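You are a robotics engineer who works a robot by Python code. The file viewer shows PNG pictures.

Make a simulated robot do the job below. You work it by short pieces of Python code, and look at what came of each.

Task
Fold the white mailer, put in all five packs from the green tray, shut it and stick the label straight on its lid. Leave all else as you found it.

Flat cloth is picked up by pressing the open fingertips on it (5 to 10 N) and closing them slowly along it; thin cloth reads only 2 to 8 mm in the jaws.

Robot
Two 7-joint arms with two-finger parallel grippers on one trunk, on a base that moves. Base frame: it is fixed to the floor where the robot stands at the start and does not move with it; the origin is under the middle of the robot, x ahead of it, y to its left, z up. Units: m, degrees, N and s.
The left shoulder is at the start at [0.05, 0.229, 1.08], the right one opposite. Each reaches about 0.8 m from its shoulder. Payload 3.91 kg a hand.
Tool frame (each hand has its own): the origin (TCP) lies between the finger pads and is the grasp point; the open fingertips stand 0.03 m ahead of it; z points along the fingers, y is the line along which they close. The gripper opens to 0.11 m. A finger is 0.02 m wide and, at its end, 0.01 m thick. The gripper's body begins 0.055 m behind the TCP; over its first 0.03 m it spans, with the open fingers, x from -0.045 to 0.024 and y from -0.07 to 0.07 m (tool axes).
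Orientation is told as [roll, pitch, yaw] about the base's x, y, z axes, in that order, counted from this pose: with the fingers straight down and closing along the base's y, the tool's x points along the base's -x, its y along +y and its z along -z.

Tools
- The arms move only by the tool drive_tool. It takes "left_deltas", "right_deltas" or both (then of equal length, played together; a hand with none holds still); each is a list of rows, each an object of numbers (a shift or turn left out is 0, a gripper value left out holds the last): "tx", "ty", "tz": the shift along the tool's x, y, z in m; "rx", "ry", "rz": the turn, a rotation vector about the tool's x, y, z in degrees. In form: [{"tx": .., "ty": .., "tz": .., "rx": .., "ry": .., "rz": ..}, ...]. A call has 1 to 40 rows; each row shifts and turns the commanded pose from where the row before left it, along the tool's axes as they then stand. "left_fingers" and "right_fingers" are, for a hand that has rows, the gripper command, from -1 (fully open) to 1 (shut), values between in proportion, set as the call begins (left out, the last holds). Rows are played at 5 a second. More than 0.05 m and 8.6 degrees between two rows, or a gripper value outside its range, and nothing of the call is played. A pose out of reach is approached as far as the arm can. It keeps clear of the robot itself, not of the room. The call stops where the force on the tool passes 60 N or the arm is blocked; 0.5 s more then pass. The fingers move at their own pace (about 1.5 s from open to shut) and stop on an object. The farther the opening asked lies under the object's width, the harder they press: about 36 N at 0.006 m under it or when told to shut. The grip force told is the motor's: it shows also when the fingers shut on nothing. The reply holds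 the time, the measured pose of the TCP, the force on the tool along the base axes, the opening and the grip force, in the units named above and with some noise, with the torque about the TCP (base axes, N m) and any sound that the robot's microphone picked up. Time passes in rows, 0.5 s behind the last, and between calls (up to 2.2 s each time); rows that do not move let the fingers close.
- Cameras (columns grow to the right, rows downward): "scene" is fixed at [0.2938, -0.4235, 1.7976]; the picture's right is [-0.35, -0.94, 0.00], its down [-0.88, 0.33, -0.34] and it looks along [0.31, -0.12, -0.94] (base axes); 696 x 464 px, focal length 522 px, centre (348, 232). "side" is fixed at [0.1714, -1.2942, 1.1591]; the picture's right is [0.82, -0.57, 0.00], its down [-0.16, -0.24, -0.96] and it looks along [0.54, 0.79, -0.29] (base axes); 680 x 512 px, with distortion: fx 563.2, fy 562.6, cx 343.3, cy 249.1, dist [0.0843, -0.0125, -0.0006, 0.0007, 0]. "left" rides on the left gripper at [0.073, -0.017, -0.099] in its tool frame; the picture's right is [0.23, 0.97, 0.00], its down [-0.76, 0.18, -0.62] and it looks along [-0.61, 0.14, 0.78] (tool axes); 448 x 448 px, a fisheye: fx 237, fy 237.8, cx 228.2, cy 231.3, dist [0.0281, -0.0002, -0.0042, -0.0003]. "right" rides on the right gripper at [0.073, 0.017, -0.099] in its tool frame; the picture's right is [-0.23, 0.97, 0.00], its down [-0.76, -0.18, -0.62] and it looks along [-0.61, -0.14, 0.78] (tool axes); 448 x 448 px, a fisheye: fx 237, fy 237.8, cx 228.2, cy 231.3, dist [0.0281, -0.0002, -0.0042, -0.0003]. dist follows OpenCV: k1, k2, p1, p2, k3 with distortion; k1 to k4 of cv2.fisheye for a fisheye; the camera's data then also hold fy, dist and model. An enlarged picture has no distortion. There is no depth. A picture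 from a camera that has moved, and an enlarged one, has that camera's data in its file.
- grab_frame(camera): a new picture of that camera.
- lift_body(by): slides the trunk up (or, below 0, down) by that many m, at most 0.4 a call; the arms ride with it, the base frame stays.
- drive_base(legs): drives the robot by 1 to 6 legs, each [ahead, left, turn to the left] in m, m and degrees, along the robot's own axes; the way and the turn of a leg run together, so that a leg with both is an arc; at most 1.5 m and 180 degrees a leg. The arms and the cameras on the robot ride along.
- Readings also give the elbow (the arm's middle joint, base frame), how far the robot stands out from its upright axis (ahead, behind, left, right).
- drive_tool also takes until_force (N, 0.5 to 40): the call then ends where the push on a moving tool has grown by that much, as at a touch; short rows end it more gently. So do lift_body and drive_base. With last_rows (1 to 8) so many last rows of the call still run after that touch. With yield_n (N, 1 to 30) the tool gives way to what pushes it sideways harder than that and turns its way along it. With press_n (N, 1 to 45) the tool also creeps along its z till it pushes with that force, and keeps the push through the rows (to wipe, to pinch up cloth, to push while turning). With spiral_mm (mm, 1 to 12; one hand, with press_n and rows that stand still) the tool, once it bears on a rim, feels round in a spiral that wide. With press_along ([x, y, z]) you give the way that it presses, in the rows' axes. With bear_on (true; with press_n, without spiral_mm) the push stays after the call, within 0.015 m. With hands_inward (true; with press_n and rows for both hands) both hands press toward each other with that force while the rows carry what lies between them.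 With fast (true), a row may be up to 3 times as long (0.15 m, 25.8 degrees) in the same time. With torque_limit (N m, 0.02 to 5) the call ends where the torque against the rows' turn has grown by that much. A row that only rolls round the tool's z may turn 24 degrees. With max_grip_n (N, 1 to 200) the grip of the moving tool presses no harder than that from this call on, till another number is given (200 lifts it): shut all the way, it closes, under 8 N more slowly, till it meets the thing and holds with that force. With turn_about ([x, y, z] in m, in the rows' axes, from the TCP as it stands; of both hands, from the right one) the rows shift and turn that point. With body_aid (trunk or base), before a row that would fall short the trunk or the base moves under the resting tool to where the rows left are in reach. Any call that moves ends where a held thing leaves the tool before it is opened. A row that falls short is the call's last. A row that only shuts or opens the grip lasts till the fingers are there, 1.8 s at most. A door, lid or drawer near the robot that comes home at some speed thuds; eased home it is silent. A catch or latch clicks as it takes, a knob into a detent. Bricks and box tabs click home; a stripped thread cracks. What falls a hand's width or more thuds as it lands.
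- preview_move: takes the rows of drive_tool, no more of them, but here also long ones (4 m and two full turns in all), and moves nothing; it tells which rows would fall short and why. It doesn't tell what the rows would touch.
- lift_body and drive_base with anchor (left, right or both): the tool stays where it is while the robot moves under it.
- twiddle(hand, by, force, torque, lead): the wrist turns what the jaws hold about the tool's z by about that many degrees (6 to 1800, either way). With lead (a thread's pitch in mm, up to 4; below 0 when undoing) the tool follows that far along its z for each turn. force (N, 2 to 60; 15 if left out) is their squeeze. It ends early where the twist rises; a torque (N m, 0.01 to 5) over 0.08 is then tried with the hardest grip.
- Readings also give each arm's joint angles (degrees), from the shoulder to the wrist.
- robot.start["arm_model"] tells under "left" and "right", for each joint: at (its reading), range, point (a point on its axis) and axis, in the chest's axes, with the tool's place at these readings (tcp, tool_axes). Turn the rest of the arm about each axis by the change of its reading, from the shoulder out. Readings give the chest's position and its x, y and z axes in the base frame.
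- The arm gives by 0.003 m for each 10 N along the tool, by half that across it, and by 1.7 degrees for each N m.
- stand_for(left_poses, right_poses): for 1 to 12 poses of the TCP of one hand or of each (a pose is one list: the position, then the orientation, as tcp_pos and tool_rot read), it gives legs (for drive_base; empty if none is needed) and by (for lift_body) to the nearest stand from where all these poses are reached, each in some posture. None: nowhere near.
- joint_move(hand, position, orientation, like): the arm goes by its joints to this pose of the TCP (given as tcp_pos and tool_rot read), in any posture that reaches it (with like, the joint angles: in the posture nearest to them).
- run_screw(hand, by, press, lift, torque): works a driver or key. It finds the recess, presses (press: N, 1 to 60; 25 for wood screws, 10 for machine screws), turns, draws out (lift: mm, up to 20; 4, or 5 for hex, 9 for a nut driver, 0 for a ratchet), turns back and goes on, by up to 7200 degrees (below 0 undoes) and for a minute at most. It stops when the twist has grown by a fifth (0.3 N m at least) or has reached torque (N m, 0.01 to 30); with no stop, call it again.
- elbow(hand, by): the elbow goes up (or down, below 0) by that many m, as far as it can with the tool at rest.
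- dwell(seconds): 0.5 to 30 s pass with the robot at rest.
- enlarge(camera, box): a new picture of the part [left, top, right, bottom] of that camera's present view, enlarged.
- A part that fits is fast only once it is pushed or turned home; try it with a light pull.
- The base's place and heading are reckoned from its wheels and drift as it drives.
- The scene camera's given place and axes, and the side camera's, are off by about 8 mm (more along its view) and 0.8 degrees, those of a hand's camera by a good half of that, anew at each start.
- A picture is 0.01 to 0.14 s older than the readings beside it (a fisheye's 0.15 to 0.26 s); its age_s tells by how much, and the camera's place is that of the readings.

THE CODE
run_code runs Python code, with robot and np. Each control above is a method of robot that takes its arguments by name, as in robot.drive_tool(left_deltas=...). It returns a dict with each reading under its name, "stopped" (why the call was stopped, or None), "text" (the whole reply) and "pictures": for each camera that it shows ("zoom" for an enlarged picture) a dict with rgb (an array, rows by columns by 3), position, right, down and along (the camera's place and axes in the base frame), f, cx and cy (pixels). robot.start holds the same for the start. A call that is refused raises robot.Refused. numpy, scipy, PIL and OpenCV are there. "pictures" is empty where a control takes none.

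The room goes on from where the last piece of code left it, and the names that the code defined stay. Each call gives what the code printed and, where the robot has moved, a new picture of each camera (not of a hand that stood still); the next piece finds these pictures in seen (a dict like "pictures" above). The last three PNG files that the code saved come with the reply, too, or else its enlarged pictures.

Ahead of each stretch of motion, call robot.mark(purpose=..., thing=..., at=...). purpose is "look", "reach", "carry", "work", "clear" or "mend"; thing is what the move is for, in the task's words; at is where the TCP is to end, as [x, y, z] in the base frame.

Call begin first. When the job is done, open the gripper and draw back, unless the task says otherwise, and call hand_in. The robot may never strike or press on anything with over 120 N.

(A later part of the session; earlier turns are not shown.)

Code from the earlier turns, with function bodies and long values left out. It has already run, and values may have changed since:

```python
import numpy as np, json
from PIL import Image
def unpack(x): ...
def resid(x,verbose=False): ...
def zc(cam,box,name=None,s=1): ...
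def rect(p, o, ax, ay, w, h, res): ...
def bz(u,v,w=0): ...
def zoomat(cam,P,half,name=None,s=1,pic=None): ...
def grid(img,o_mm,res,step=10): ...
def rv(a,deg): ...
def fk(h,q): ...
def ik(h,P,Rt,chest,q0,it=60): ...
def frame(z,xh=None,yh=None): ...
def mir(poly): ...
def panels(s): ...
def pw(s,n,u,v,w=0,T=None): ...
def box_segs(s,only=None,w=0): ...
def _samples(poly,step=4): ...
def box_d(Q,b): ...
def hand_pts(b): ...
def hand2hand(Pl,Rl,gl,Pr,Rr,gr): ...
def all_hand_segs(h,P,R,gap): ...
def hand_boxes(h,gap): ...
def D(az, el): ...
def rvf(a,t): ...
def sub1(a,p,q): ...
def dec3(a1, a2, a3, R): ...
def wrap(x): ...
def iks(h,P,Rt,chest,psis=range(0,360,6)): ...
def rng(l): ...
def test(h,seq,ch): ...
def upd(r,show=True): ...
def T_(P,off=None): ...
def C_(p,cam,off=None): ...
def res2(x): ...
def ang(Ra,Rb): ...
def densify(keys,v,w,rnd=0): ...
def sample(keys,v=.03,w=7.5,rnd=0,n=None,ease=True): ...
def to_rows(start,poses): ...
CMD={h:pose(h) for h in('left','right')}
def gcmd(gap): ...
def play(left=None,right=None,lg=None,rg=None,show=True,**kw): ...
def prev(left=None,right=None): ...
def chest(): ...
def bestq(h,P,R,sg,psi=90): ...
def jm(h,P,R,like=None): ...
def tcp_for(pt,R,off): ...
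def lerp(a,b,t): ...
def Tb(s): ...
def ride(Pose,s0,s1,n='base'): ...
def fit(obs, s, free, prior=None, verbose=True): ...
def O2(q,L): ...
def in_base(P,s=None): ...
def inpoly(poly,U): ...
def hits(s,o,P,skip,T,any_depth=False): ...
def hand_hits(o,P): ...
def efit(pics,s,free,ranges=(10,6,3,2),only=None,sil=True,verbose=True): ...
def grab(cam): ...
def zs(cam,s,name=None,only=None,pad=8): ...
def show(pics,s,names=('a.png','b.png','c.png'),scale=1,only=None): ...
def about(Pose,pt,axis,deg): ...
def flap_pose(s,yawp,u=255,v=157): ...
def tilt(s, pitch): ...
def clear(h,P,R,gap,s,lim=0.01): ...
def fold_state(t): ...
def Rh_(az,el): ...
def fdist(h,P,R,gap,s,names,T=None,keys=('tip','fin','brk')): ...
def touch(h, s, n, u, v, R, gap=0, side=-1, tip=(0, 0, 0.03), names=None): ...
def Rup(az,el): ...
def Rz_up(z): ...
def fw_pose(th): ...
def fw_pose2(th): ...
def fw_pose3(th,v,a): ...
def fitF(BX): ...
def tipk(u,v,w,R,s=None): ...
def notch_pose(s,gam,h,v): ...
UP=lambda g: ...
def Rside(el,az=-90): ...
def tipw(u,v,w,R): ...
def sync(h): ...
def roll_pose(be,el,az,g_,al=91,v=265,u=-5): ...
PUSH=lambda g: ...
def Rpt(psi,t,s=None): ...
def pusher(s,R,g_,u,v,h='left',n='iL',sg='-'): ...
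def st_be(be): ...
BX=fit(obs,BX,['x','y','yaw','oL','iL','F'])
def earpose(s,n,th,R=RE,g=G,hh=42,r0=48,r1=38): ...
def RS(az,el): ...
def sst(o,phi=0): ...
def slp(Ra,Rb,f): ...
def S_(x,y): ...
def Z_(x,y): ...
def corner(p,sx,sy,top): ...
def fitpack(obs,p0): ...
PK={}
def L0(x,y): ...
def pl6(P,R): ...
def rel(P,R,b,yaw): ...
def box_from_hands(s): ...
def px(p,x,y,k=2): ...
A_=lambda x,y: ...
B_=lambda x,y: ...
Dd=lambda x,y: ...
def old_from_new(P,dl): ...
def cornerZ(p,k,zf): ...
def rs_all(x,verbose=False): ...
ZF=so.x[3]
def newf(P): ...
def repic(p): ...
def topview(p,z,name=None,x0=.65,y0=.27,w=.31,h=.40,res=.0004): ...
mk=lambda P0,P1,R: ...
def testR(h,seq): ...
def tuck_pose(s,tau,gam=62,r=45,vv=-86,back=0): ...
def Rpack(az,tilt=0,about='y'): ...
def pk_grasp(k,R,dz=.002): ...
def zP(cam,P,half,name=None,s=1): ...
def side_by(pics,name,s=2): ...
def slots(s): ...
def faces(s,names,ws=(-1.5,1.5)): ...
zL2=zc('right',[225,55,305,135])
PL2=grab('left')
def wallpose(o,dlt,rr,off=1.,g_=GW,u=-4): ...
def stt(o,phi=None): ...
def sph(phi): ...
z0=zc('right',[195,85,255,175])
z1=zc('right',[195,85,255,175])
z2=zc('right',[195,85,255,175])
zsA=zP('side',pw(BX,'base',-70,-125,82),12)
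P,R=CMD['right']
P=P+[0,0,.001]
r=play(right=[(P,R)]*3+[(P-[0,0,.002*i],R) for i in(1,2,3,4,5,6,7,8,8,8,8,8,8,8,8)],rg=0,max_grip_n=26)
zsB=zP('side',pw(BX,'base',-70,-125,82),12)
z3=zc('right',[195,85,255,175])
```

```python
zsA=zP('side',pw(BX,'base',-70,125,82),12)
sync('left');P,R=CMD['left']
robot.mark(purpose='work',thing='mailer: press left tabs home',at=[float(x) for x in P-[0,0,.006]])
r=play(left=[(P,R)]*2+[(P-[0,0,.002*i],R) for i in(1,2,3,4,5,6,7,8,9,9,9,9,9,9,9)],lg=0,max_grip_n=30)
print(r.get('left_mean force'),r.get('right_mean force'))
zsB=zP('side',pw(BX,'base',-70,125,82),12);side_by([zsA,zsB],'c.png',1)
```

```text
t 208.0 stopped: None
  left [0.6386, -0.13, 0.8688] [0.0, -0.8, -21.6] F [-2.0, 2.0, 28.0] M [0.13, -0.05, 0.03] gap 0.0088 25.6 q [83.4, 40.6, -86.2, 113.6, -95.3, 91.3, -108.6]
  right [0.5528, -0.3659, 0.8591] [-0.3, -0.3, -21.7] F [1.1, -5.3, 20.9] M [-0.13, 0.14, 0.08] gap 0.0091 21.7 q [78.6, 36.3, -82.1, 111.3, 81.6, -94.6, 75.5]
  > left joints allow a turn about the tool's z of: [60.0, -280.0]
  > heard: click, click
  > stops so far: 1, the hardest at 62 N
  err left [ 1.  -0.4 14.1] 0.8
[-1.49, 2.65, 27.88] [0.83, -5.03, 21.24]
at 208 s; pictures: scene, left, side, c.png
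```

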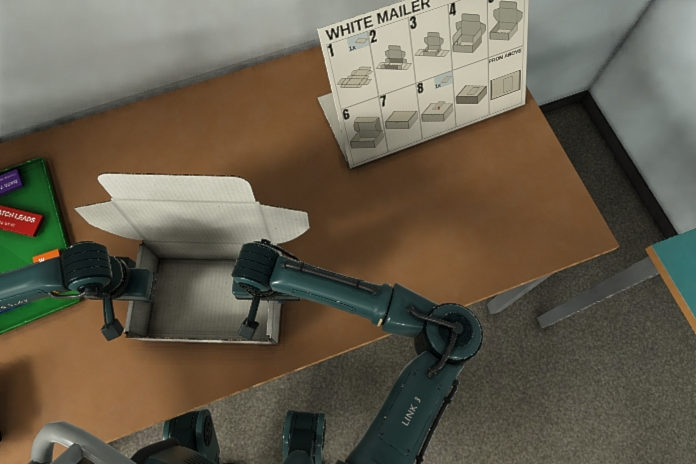

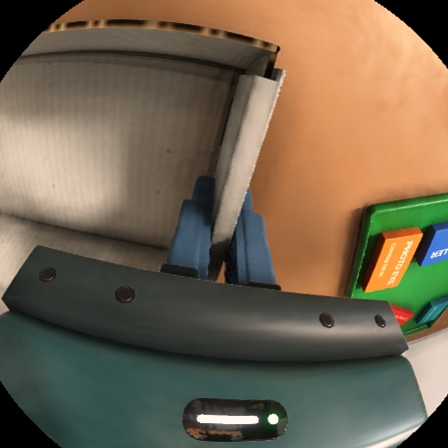

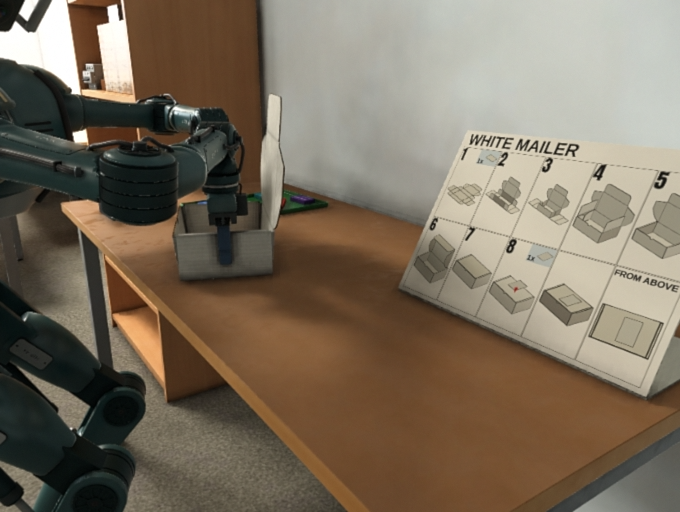

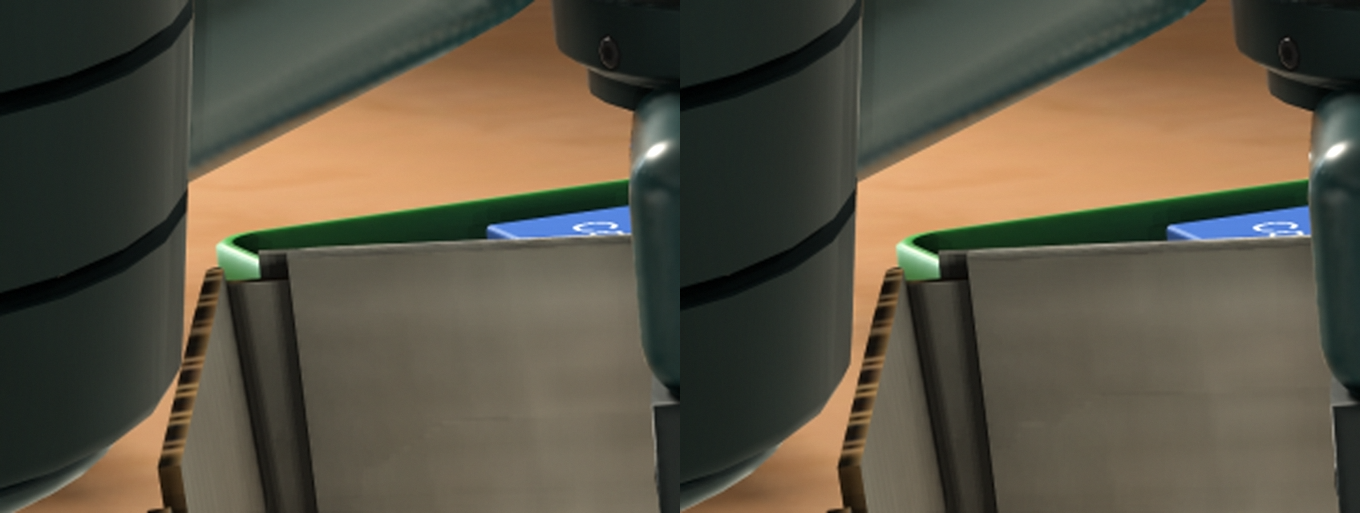

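```python
def spine_shots(): return zP('side',pw(BX,'base',-70,-125,82),12),zP('side',pw(BX,'base',-70,125,82),12)
SA=(zP('side',pw(BX,'base',-70,-125,82),12),zsB)
Pl_,Rl_=CMD['left'];Pr_,Rr_=CMD['right']
ks=[0,1,2,3,4,5]+[5]*30
robot.mark(purpose='work',thing='mailer: press tabs home',at=[float(x) for x in Pl_])
r=play(left=[(Pl_-[0,0,.0016*i],Rl_) for i in ks],right=[(Pr_-[0,0,.0022*i],Rr_) for i in ks],lg=0,rg=0,max_grip_n=200)
print(r.get('left_mean force'),r.get('right_mean force'))
SB=spine_shots()
def crops(ps_,name,box=(150,190,400,330),s=3):
    w,h=(box[2]-box[0])*s,(box[3]-box[1])*s
    im=Image.new('RGB',(w*2,h*len(ps_)))
    for j,pp in enumerate(ps_):
        for i,p in enumerate(pp): im.paste(Image.fromarray(p['rgb']).crop(box).resize((w,h),Image.BICUBIC),(i*w,j*h))
    im.save(name)
crops([SA,SB],'c.png')
```

```text
t 215.3 stopped: None
  left [0.6392, -0.1289, 0.8614] [-0.1, -0.9, -21.6] F [-0.2, 0.8, 28.6] M [0.14, -0.09, 0.01] gap 0.009 26.4 q [82.6, 40.6, -86.6, 113.4, -96.3, 90.6, -108.8]
  right [0.5542, -0.3653, 0.8575] [-0.3, -0.9, -21.6] F [-0.9, -4.3, 36.3] M [-0.21, 0.1, 0.07] gap 0.0091 35.5 q [78.3, 36.4, -82.2, 111.5, 80.8, -94.3, 75.5]
  > left joints allow a turn about the tool's z of: [60.0, -280.0]
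  > right joints allow a turn about the tool's z of: [100.0, -240.0]
  > stops so far: 1, the hardest at 62 N
  err left [ 1.6  0.7 14.7] 0.9
  err right [ 0.9 -1.  21.1] 1.0
[0.06, 1.72, 28.56] [-1.66, -3.68, 37.35]
at 215 s; pictures: scene, left, side, c.png
```

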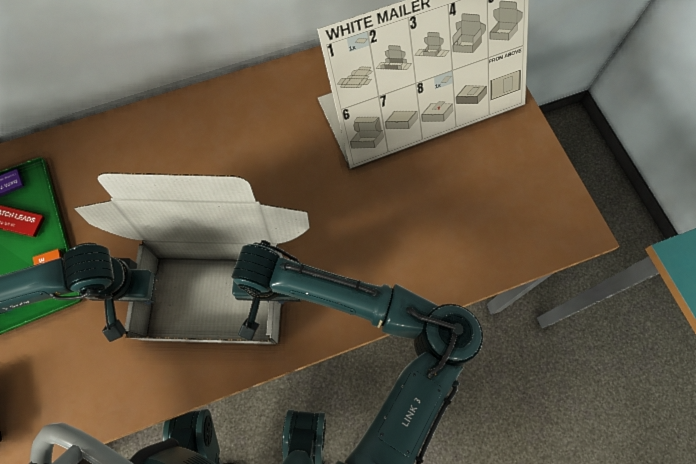

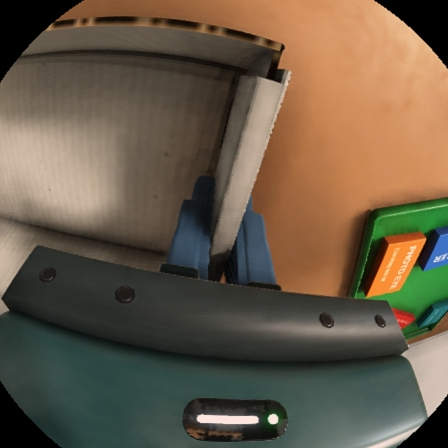

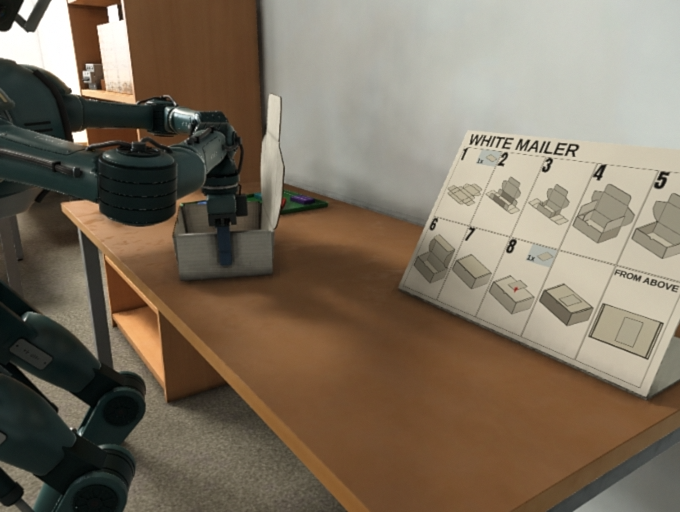

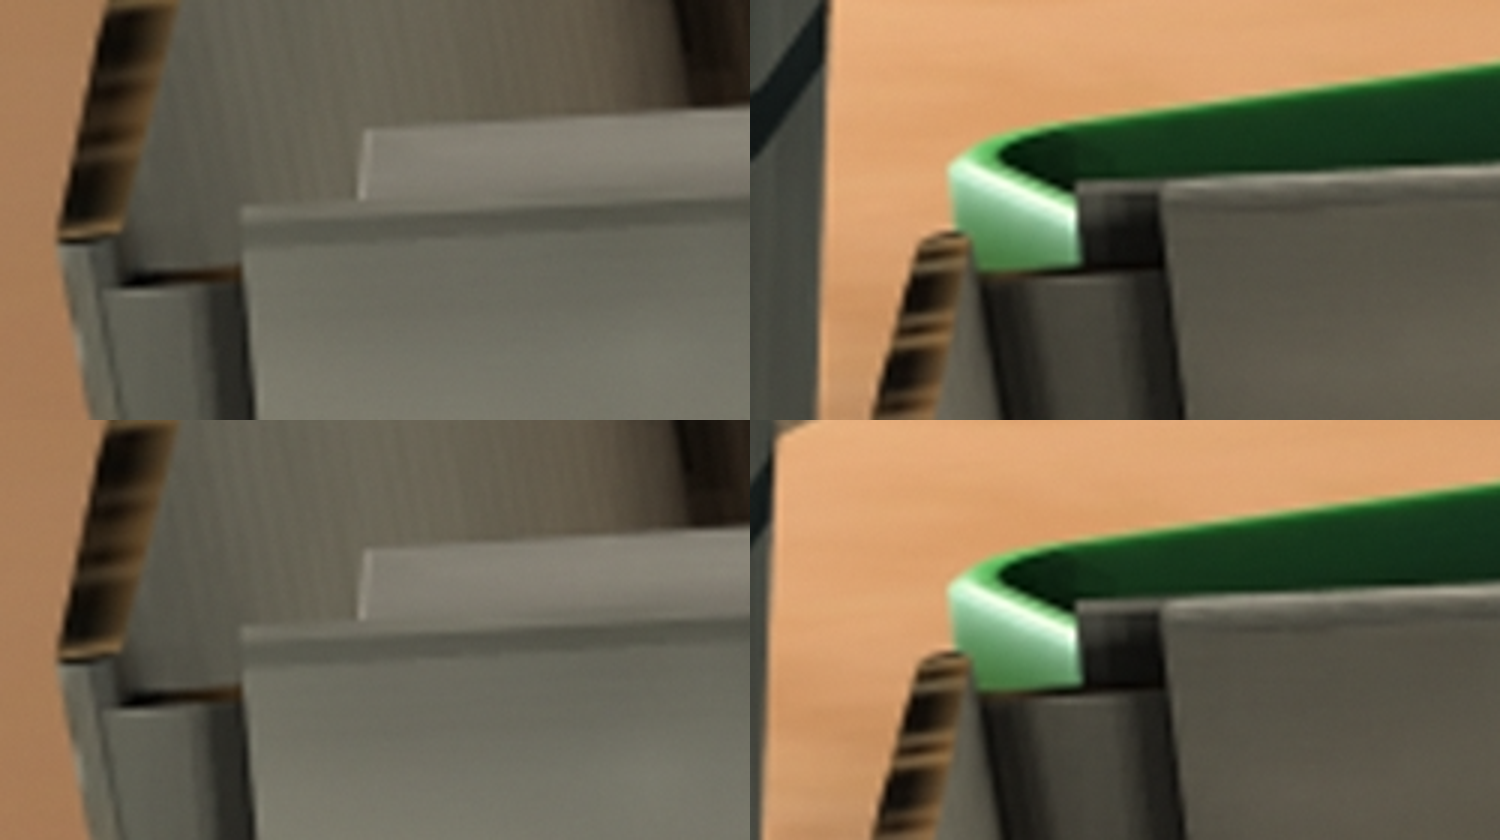

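```python
Pl_,Rl_=CMD['left'];Pr_,Rr_=CMD['right']
fs=[.25,.55,.8,1,1]
robot.mark(purpose='clear',thing='mailer side walls',at=[float(x) for x in Pl_+[0,0,.013]])
r=play(left=[(Pl_+[0,0,.0125*f],Rl_) for f in fs],right=[(Pr_+[0,0,.019*f],Rr_) for f in fs])
r=play(left=[CMD['left']]*3,right=[CMD['right']]*3,lg=.016,rg=.016)
SC=spine_shots();crops([SB,SC],'c.png')
zl=zc('left',[170,40,320,190]);zr=zc('right',[150,30,300,180]);side_by([zr,zl],'a.png')
```

```text
t 216.4 stopped: None
  left [0.638, -0.1294, 0.862] [-0.2, -0.5, -21.6] F [1.4, 1.2, 2.2] M [-0.06, -0.18, -0.1] gap 0.009 26.6 q [82.7, 40.7, -86.6, 113.8, -96.0, 90.8, -108.5]
  right [0.5528, -0.3646, 0.858] [-0.3, -0.6, -21.7] F [-0.8, -1.2, 0.6] M [-0.1, -0.28, 0.02] gap 0.0091 35.8 q [78.9, 36.5, -82.8, 111.9, 81.4, -94.0, 76.0]
  > left joints allow a turn about the tool's z of: [60.0, -280.0]
  > right joints allow a turn about the tool's z of: [100.0, -240.0]
  > stops so far: 1, the hardest at 62 N
  err left [0.4 0.2 2.8] 0.5
  err right [-0.5 -0.3  2.6] 0.7
t 218.3 stopped: None
  left [0.6375, -0.1291, 0.8584] [-0.1, 0.1, -21.5] F [-0.9, -0.1, -0.5] M [0.03, 0.02, 0.02] gap 0.0161 0.0 q [82.3, 40.6, -86.8, 113.5, -96.0, 90.6, -108.7]
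  right [0.5543, -0.3637, 0.8576] [-0.3, 0.0, -21.7] F [-0.4, 0.4, -0.7] M [0.04, 0.01, 0.02] gap 0.0159 0.0 q [78.8, 36.3, -82.9, 111.5, 81.7, -94.0, 75.8]
  > left joints allow a turn about the tool's z of: [60.0, -280.0]
  > right joints allow a turn about the tool's z of: [100.0, -240.0]
  > stops so far: 1, the hardest at 62 N
  err left [-0.1  0.5 -0.8] 0.1
  err right [1.  0.6 2.2] 0.3
at 218 s; pictures: scene, right, left, side, c.png, a.png
```

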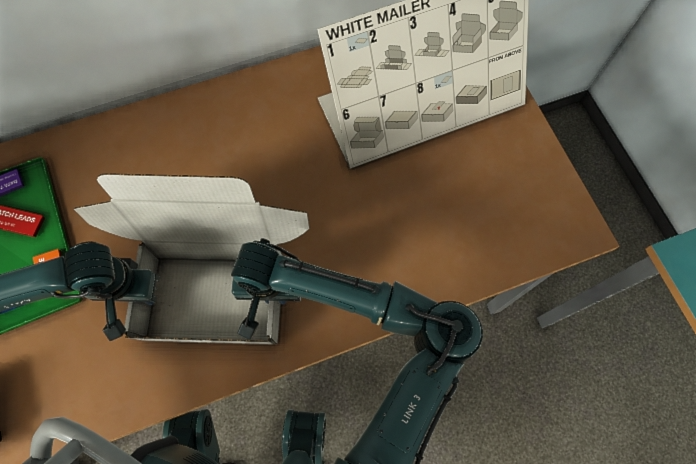

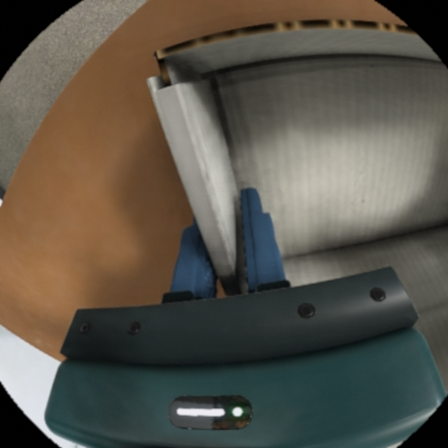

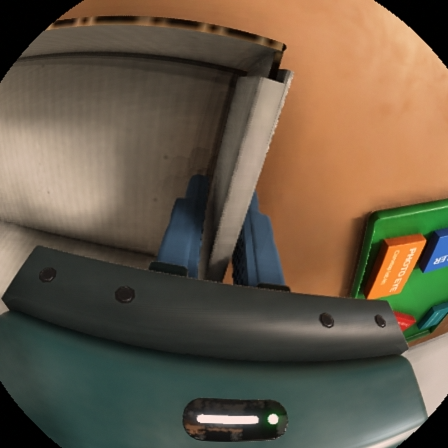

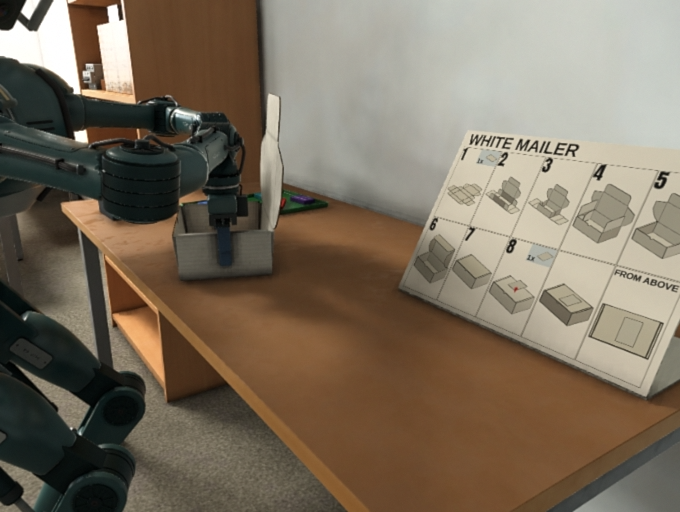

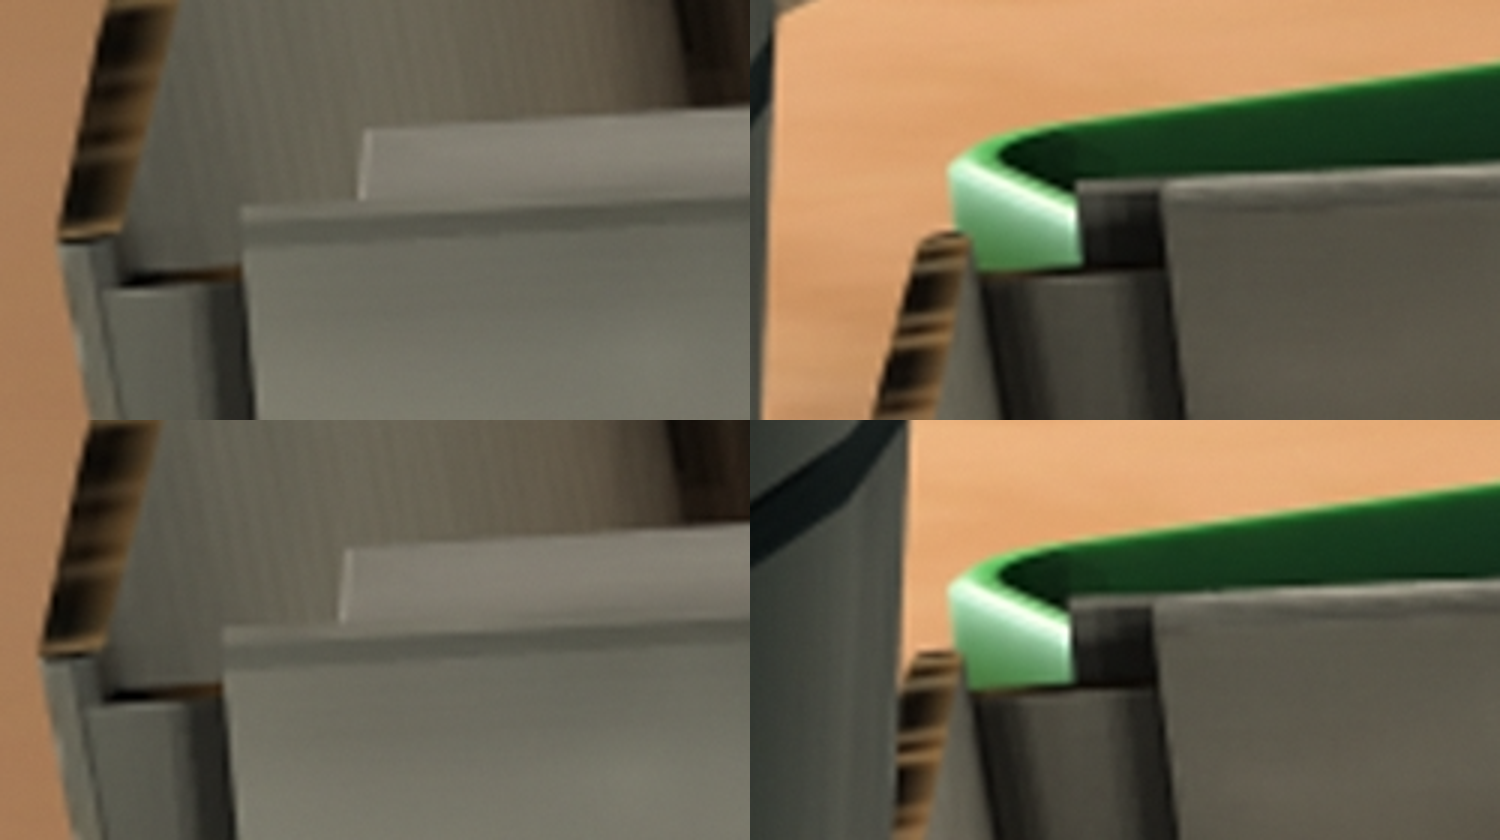

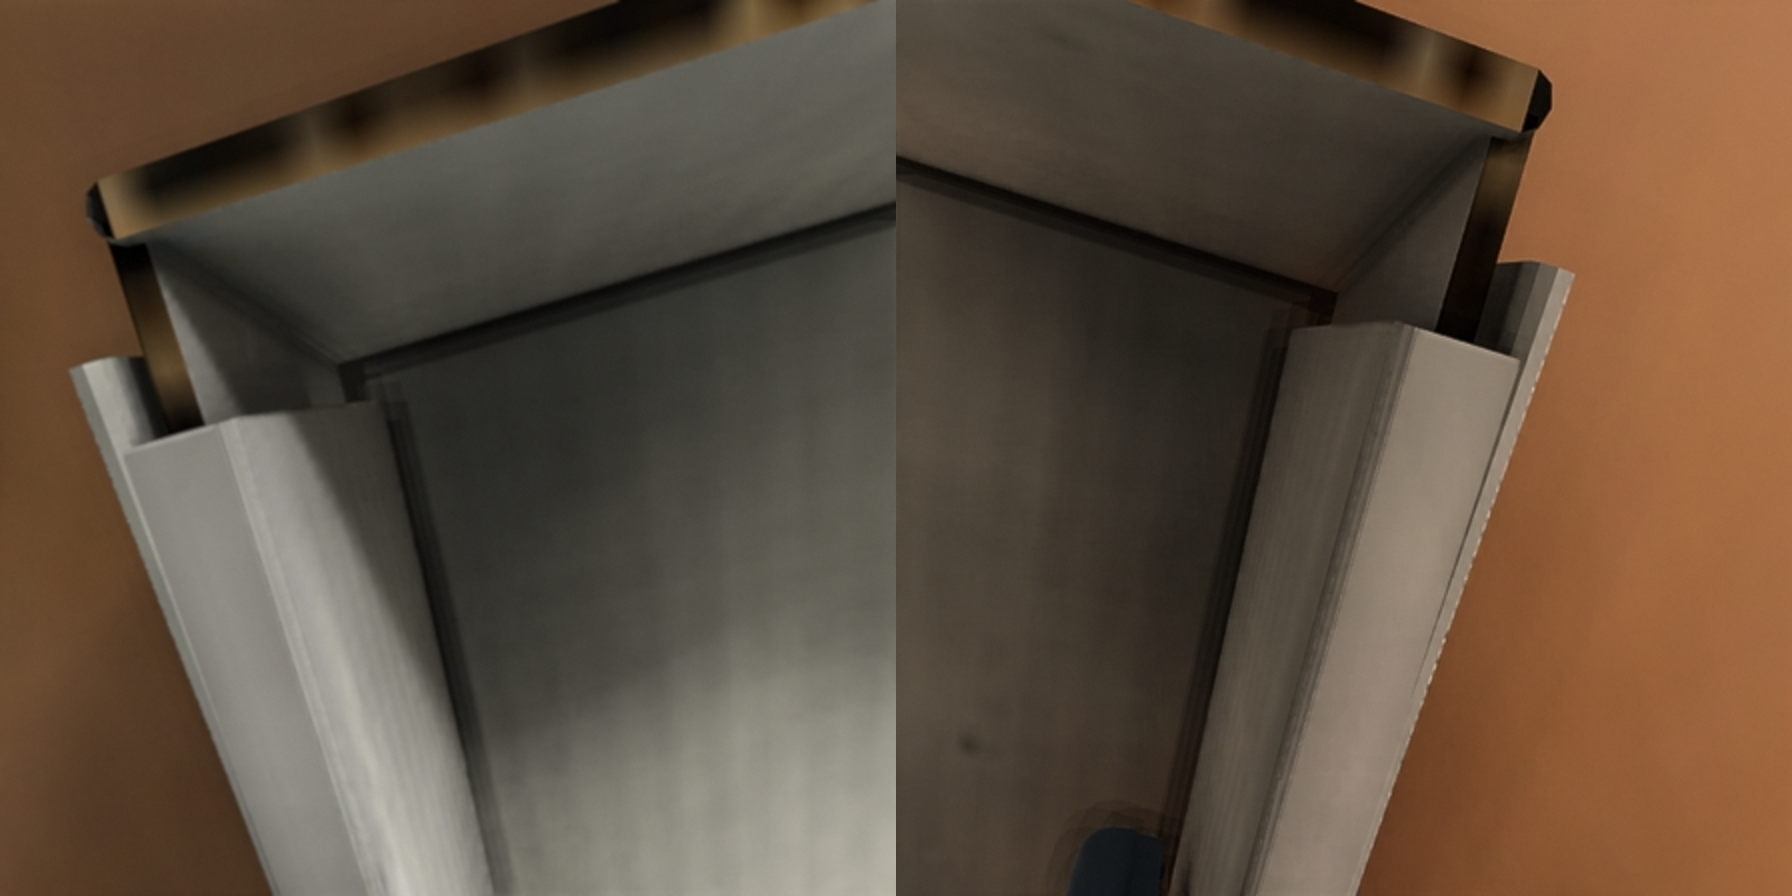

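```python
BX.update(oR=89.3,sR=90,iR=90,oL=89.5,sL=88,iL=92)
ps=zs('scene',BX,pad=15);pd=zs('side',BX,pad=15)
BX.update(efit([ps,pd,grab('left'),grab('right')],BX,['x','y','yaw','B','lid']))
PK['blue'][:2]+=[.0006,.001];PK['orange'][1]+=.001
Rb=Rpack(PK['blue'][2]+180);gb=pk_grasp('blue',Rb,.002)
Rl=CMD['left'][1];Rr=CMD['right'][1]
kL=[CMD['left'],tipk(-10,126,104,slp(Rl,Rb,.03)),tipk(-10,200,115,slp(Rl,Rb,.33)),(gb[0]+[0,-.025,.075],slp(Rl,Rb,.96)),(gb[0]+[0,0,.035],Rb)]
pL=[CMD['left']]+sample(kL,v=.032,w=8.2,rnd=.8)[:-1]+[(gb[0]+[0,0,d],Rb) for d in(.035,.022,.011,.003,0)]
Rw=slp(Rr,tuck_pose(BX,0)[1],.7)
kR=[CMD['right'],tipk(-2,-125,100,Rr),tipk(0,-165,150,slp(Rr,Rw,.35)),tipk(20,-225,240,Rw)]
pR=[CMD['right']]+sample(kR,v=.032,w=8,rnd=1,n=17)
bad=[(i,c_1) for i,(P,R) in enumerate(pL[3:]) for c_1 in [clear('left',P,R,.066,BX,.007)] if c_1 and any('table' not in k for k in c_1)]
print(len(pL),bad);prev(left=pL,right=pR)
if not bad:
    robot.mark(purpose='reach',thing='blue pack',at=[float(x) for x in gb[0]])
    r=play(left=pL,right=pR,lg=.066,rg=.04)
    zs('scene',BX,'a.png',pad=15)
```

```text
{'x': (0.6016, 0.2), 'y': (-0.2493, 0.2), 'yaw': (-21.7, 0.1), 'B': (85.5, 0.2), 'lid': (-1.0, 0.3)} n 579 med 0.81
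23 []
every row is in reach
t 224.5 stopped: None
  left [0.7421, 0.1411, 0.8371] [-0.1, 0.2, 92.6] F [1.0, 0.0, -0.2] M [0.0, -0.01, 0.0] gap 0.0664 0.3 q [75.9, 78.7, -83.4, 102.7, -94.2, 83.5, -43.1]
  right [0.5383, -0.4851, 1.0627] [9.7, 45.1, -79.4] F [0.6, 0.1, 0.2] M [0.01, -0.02, 0.0] gap 0.0402 0.1 q [85.5, 58.8, -62.5, 90.0, 132.6, -97.6, 106.3]
  > left joints allow a turn about the tool's z of: [130.0, -210.0]
  > right joints allow a turn about the tool's z of: [70.0, -290.0]
  > stops so far: 1, the hardest at 62 N
  err left [ 0.9 -0.1 -1. ] 0.3
  err right [ 2.6  2.2 -0. ] 0.1
at 225 s; pictures: scene, right, left, side, a.png
```

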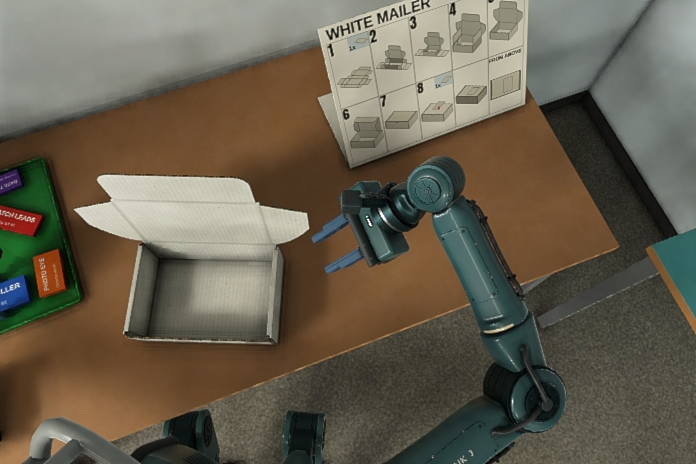

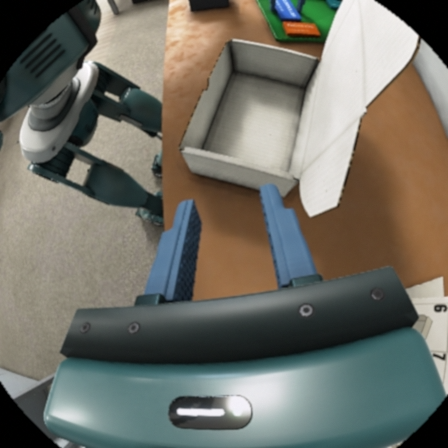

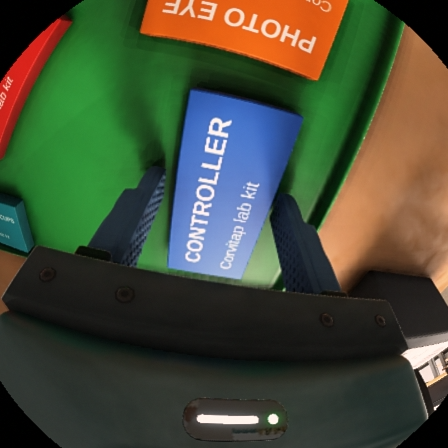

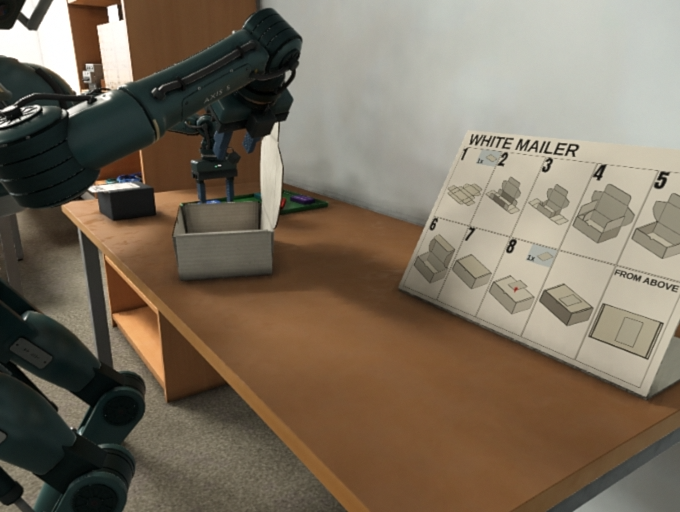

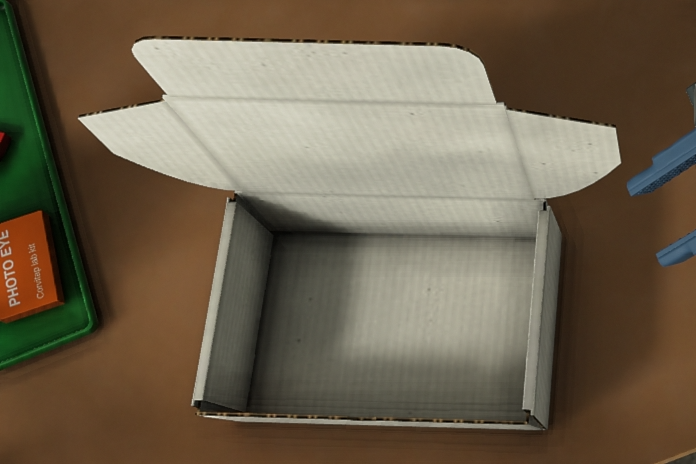

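```python
zL3=zc('right',[223,57,303,137]);side_by([zL2,zL3],'a.png')
PL3=grab('left');PL3a=zc('left',[130,20,340,300])
a1=topview(PL2,.817,x0=.68,y0=.22,w=.22,h=.14,res=.00025);a2=topview(PL3,.817,x0=.68,y0=.22,w=.22,h=.14,res=.00025)
im=Image.new('RGB',(a1.width,a1.height*2));im.paste(a1,(0,0));im.paste(a2,(0,a1.height));im.save('b.png')
```

```text
at 225 s; pictures: a.png, b.png
```

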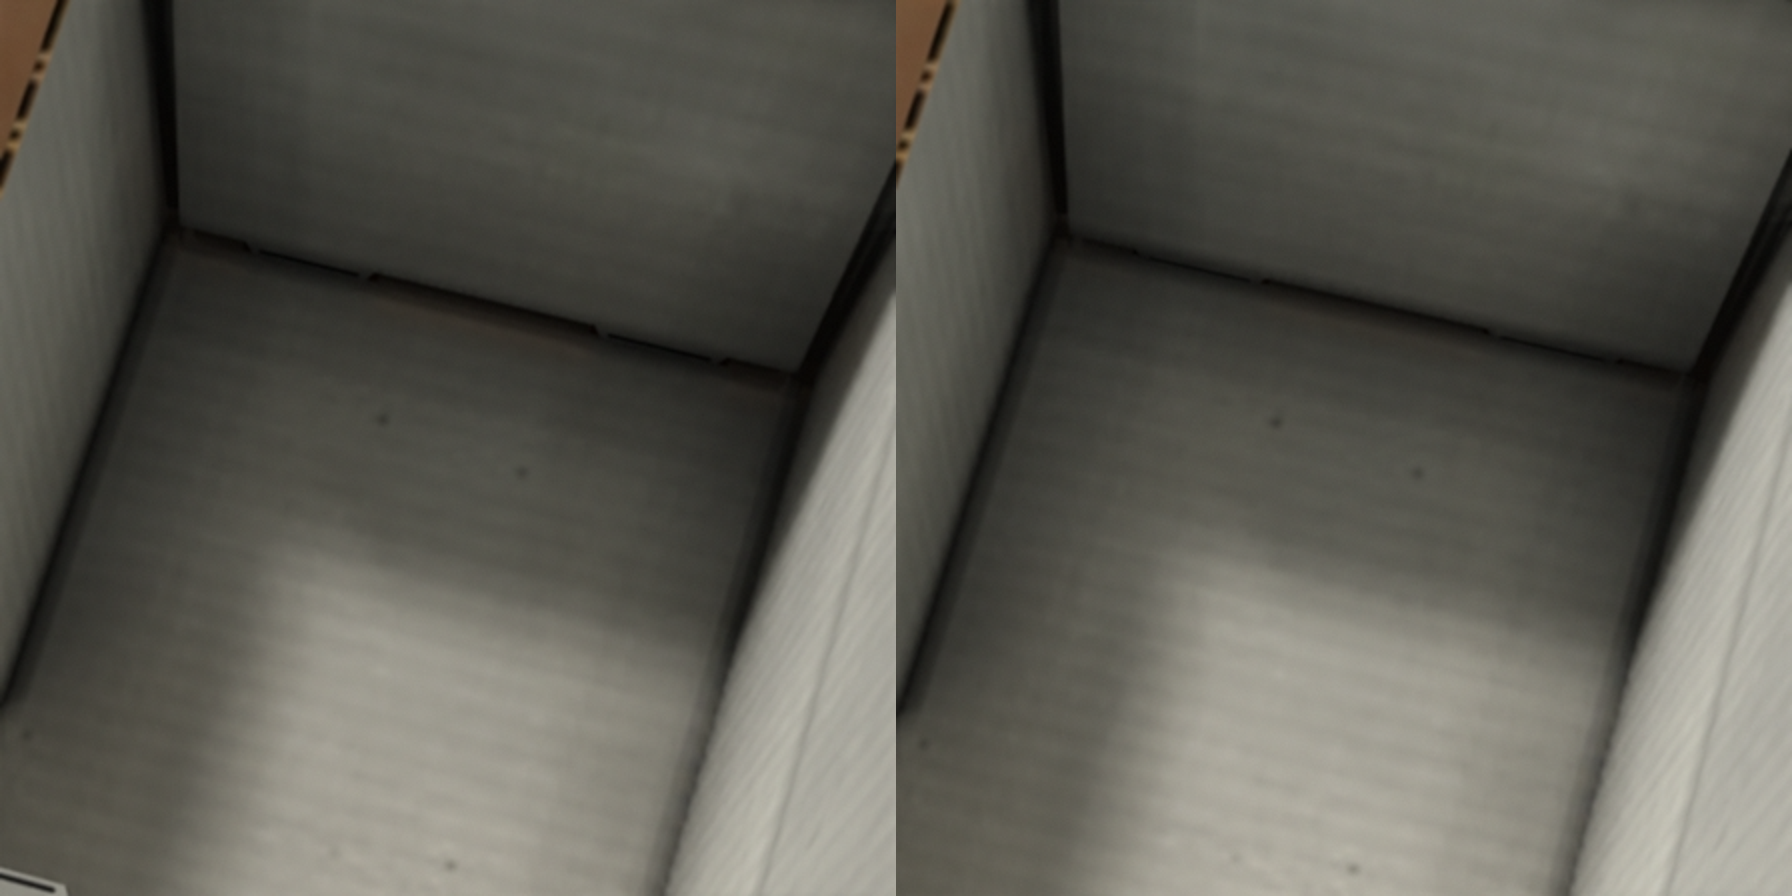

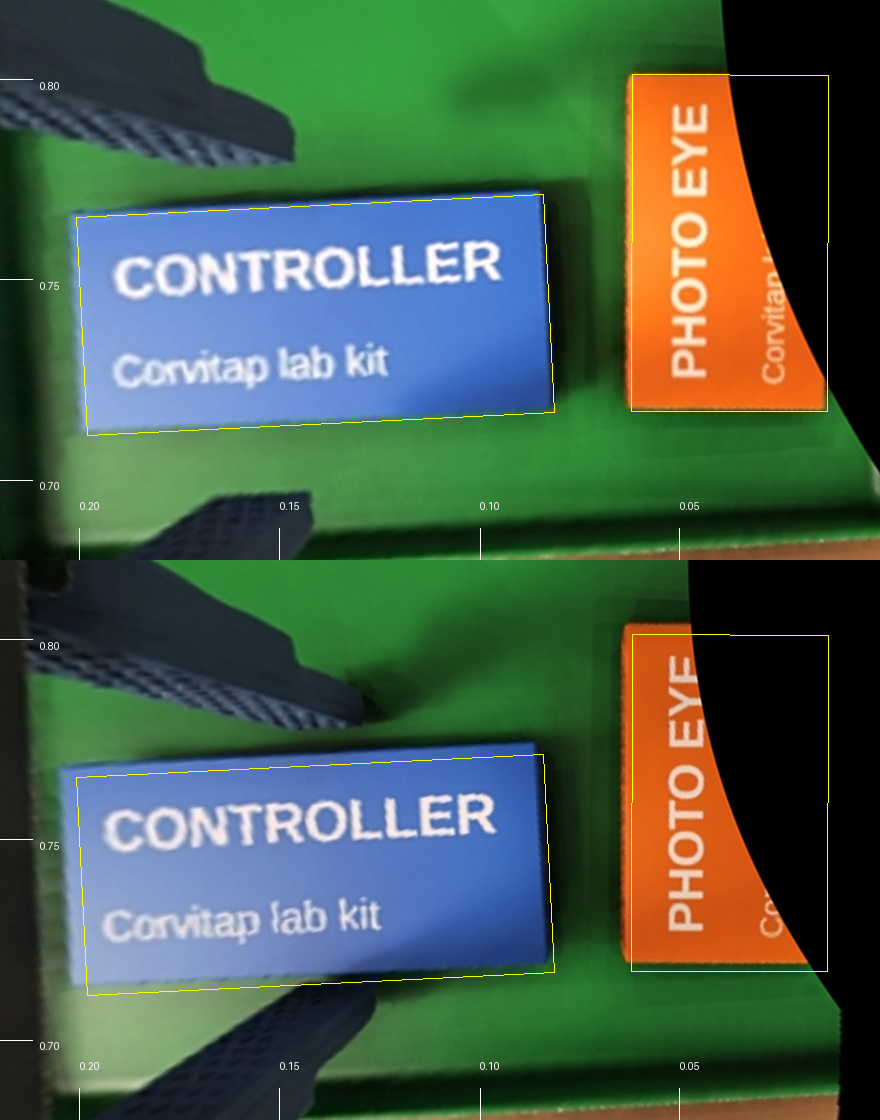

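```python
def vert(P,R,ds): return [(P+[0,0,d],R) for d in ds]
def carry_path(place,via=(5,215,122),still=5):
    P0,R0_=CMD['left'];Pp,Rp=place
    top=Pp+[0,0,.1]
    up0=P0+[0,0,.045]
    V=tipk(*via,slp(R0_,Rp,.5))[0]
    d1=np.linalg.norm(V-up0);d2=np.linalg.norm(top-V);f=min(.85,d1/(d1+d2)*1.15)
    Rv=slp(R0_,Rp,f)
    keys=[(P0+[0,0,.012],R0_),(up0,slp(R0_,Rp,.02)),tipk(*via,Rv),(top+[0,0,.008],Rp),(Pp+[0,0,.04],Rp)]
    mid=sample(keys,v=.032,w=8.2,rnd=.8,ease=False)
    return [(P0,R0_)]*still+vert(P0,R0_,[.003,.012])+mid+vert(Pp,Rp,[.022,.010,.003,0])
def pack_clear(path,k,gap,lim=.004):
    # hand and held pack against the mailer
    p=PK[k];P0,R0_=CMD['left'];Cn=np.array([cornerZ(p,(a,b,c_),ZF) for a in(-1,-.5,0,.5,1) for b in(-1,0,1) for c_ in(0,1)]);Cl=(Cn-P0)@R0_
    out=[]
    for i,(P,R) in enumerate(path):
        c_1={kk:v for kk,v in clear('left',P,R,gap,BX,lim).items() if 'table' not in kk and 'base' not in kk}
        Q=np.array([in_base(q) for q in Cl@R.T+P])
        inwall=((np.abs(Q[:,1])>112)&(np.abs(Q[:,1])<140)&(np.abs(Q[:,0])<98)|(np.abs(Q[:,1])<140)&(np.abs(Q[:,0])>75)&(np.abs(Q[:,0])<98))&(Q[:,2]<94)
        inlid=(Q[:,0]>78)&(Q[:,0]<125)&(np.abs(Q[:,1])<200)&(Q[:,2]>70)
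        if c_1 or inwall.any() or inlid.any(): out.append((i,c_1,bool(inwall.any()),bool(inlid.any())))
    return out
RB=RS(90,90)
def place_pose(u,v,ztip,R): 
    P=pw(BX,'base',u,v,0);P[2]=ztip;return P-R[:,2]*.03,R
pp=place_pose(8,-3,.8068,RB)
path=carry_path(pp);bad=pack_clear(path,'blue',.055);print(len(path),bad);prev(left=path)
if not bad:
    robot.mark(purpose='carry',thing='blue pack',at=[float(x) for x in pp[0]])
    r=play(left=path,lg=0,max_grip_n=20)
```

```text
29 []
every row is in reach
t 231.4 stopped: None
  left [0.6096, -0.2561, 0.8376] [0.0, 0.1, -21.7] F [-0.1, -1.1, 0.3] M [0.11, -0.01, -0.01] gap 0.0553 21.4 q [82.7, 16.6, -90.1, 96.6, -97.1, 88.6, -101.4]
  right [0.5383, -0.4852, 1.0627] [9.7, 45.1, -79.4] F [0.1, 0.1, -0.4] M [-0.02, -0.01, 0.02] gap 0.0402 0.0 q [86.6, 58.6, -62.9, 89.6, 133.0, -98.0, 106.7]
  > left joints allow a turn about the tool's z of: [70.0, -280.0]
  > stops so far: 1, the hardest at 62 N
  err left [ 1.7 -1.   0.8] 0.1
at 231 s; pictures: scene, left, side
```

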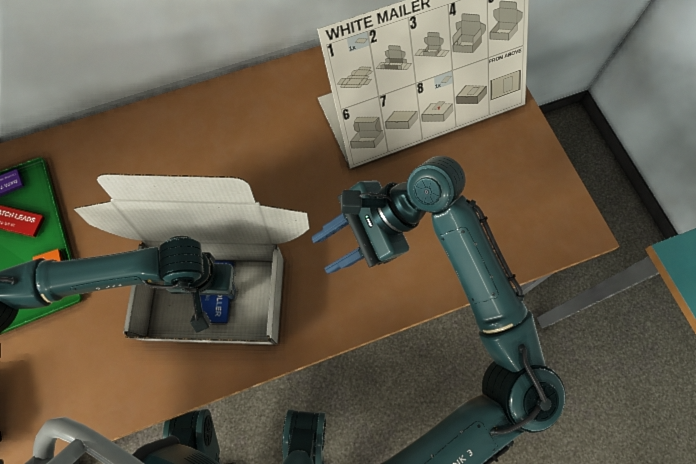

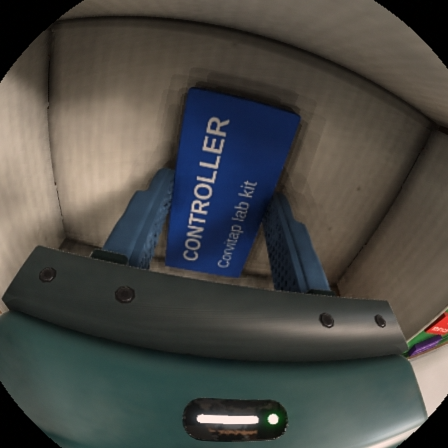

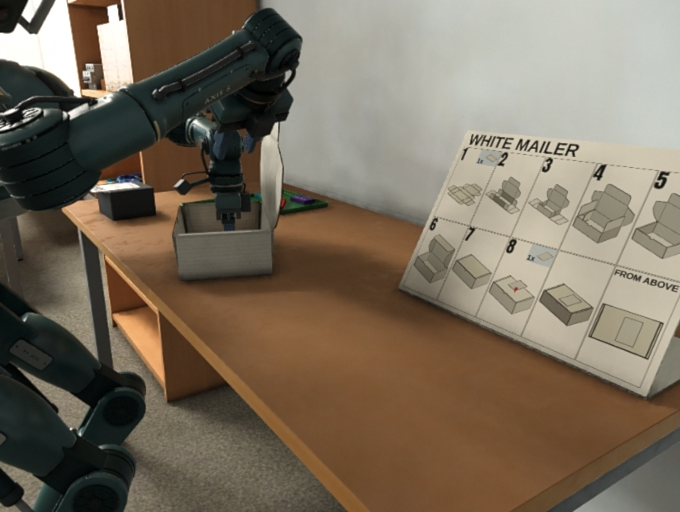

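```python
def reach_path(g,hover=.028,via=(0,215,120),still=2,down=False):
    P0,R0_=CMD['left'];Pg,Rg=g
    tip0=P0+R0_[:,2]*.03
    top=P0+[0,0,max(.03,.91-tip0[2])]
    V=tipk(*via,slp(R0_,Rg,.5))[0];ab=Pg+[0,0,.07]
    d1=np.linalg.norm(V-top);d2=np.linalg.norm(ab-V);f=d1/(d1+d2)*.8
    ab=ab+(V-ab)/d2*.02
    keys=[(P0+[0,0,.014],R0_),(top,R0_),tipk(*via,slp(R0_,Rg,f)),(ab,slp(R0_,Rg,.97)),(Pg+[0,0,hover+.008],Rg)]
    path=[(P0,R0_)]*still+vert(P0,R0_,[.004,.014])+sample(keys,v=.034,w=8.2,rnd=.8,ease=False)+vert(Pg,Rg,[hover])
    if down: path+=vert(Pg,Rg,[.017,.008,.002,0])
    return path
def hand_bad(path,gap,lim=.004,h='left',s=None):
    return [(i,c_1) for i,(P,R) in enumerate(path) for c_1 in [{kk:v for kk,v in clear(h,P,R,gap,s or BX,lim).items() if 'table' not in kk and 'base' not in kk}] if c_1]
Ro=Rpack(PK['orange'][2]+180);go=pk_grasp('orange',Ro,.002);go=(go[0]+[0,.002,0],Ro)
path=reach_path(go);bad=hand_bad(path,.062);print(len(path),bad);prev(left=path)
if not bad:
    robot.mark(purpose='reach',thing='orange pack',at=[float(x) for x in go[0]])
    r=play(left=path,lg=.0615)
    PL4=grab('left');im=topview(PL4,.8175,'a.png',x0=.68,y0=.12,w=.16,h=.16,res=.0002)
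```

```text
19 []
every row is in reach
t 235.9 stopped: None
  left [0.759, 0.0413, 0.8647] [0.1, -0.1, -0.2] F [-0.4, 0.1, -0.3] M [0.01, 0.01, -0.02] gap 0.0615 0.1 q [79.6, 63.3, -81.3, 99.8, -94.9, 90.2, -124.0]
  right [0.5383, -0.4852, 1.0627] [9.7, 45.1, -79.4] F [0.9, 0.3, -0.1] M [0.01, 0.02, 0.03] gap 0.0402 0.1 q [85.9, 58.9, -63.1, 90.0, 132.7, -97.4, 106.1]
  > left joints allow a turn about the tool's z of: [40.0, -290.0]
  > stops so far: 1, the hardest at 62 N
  err left [-0.2  1.7 -1.4] 0.1
at 236 s; pictures: scene, left, side, a.png
```

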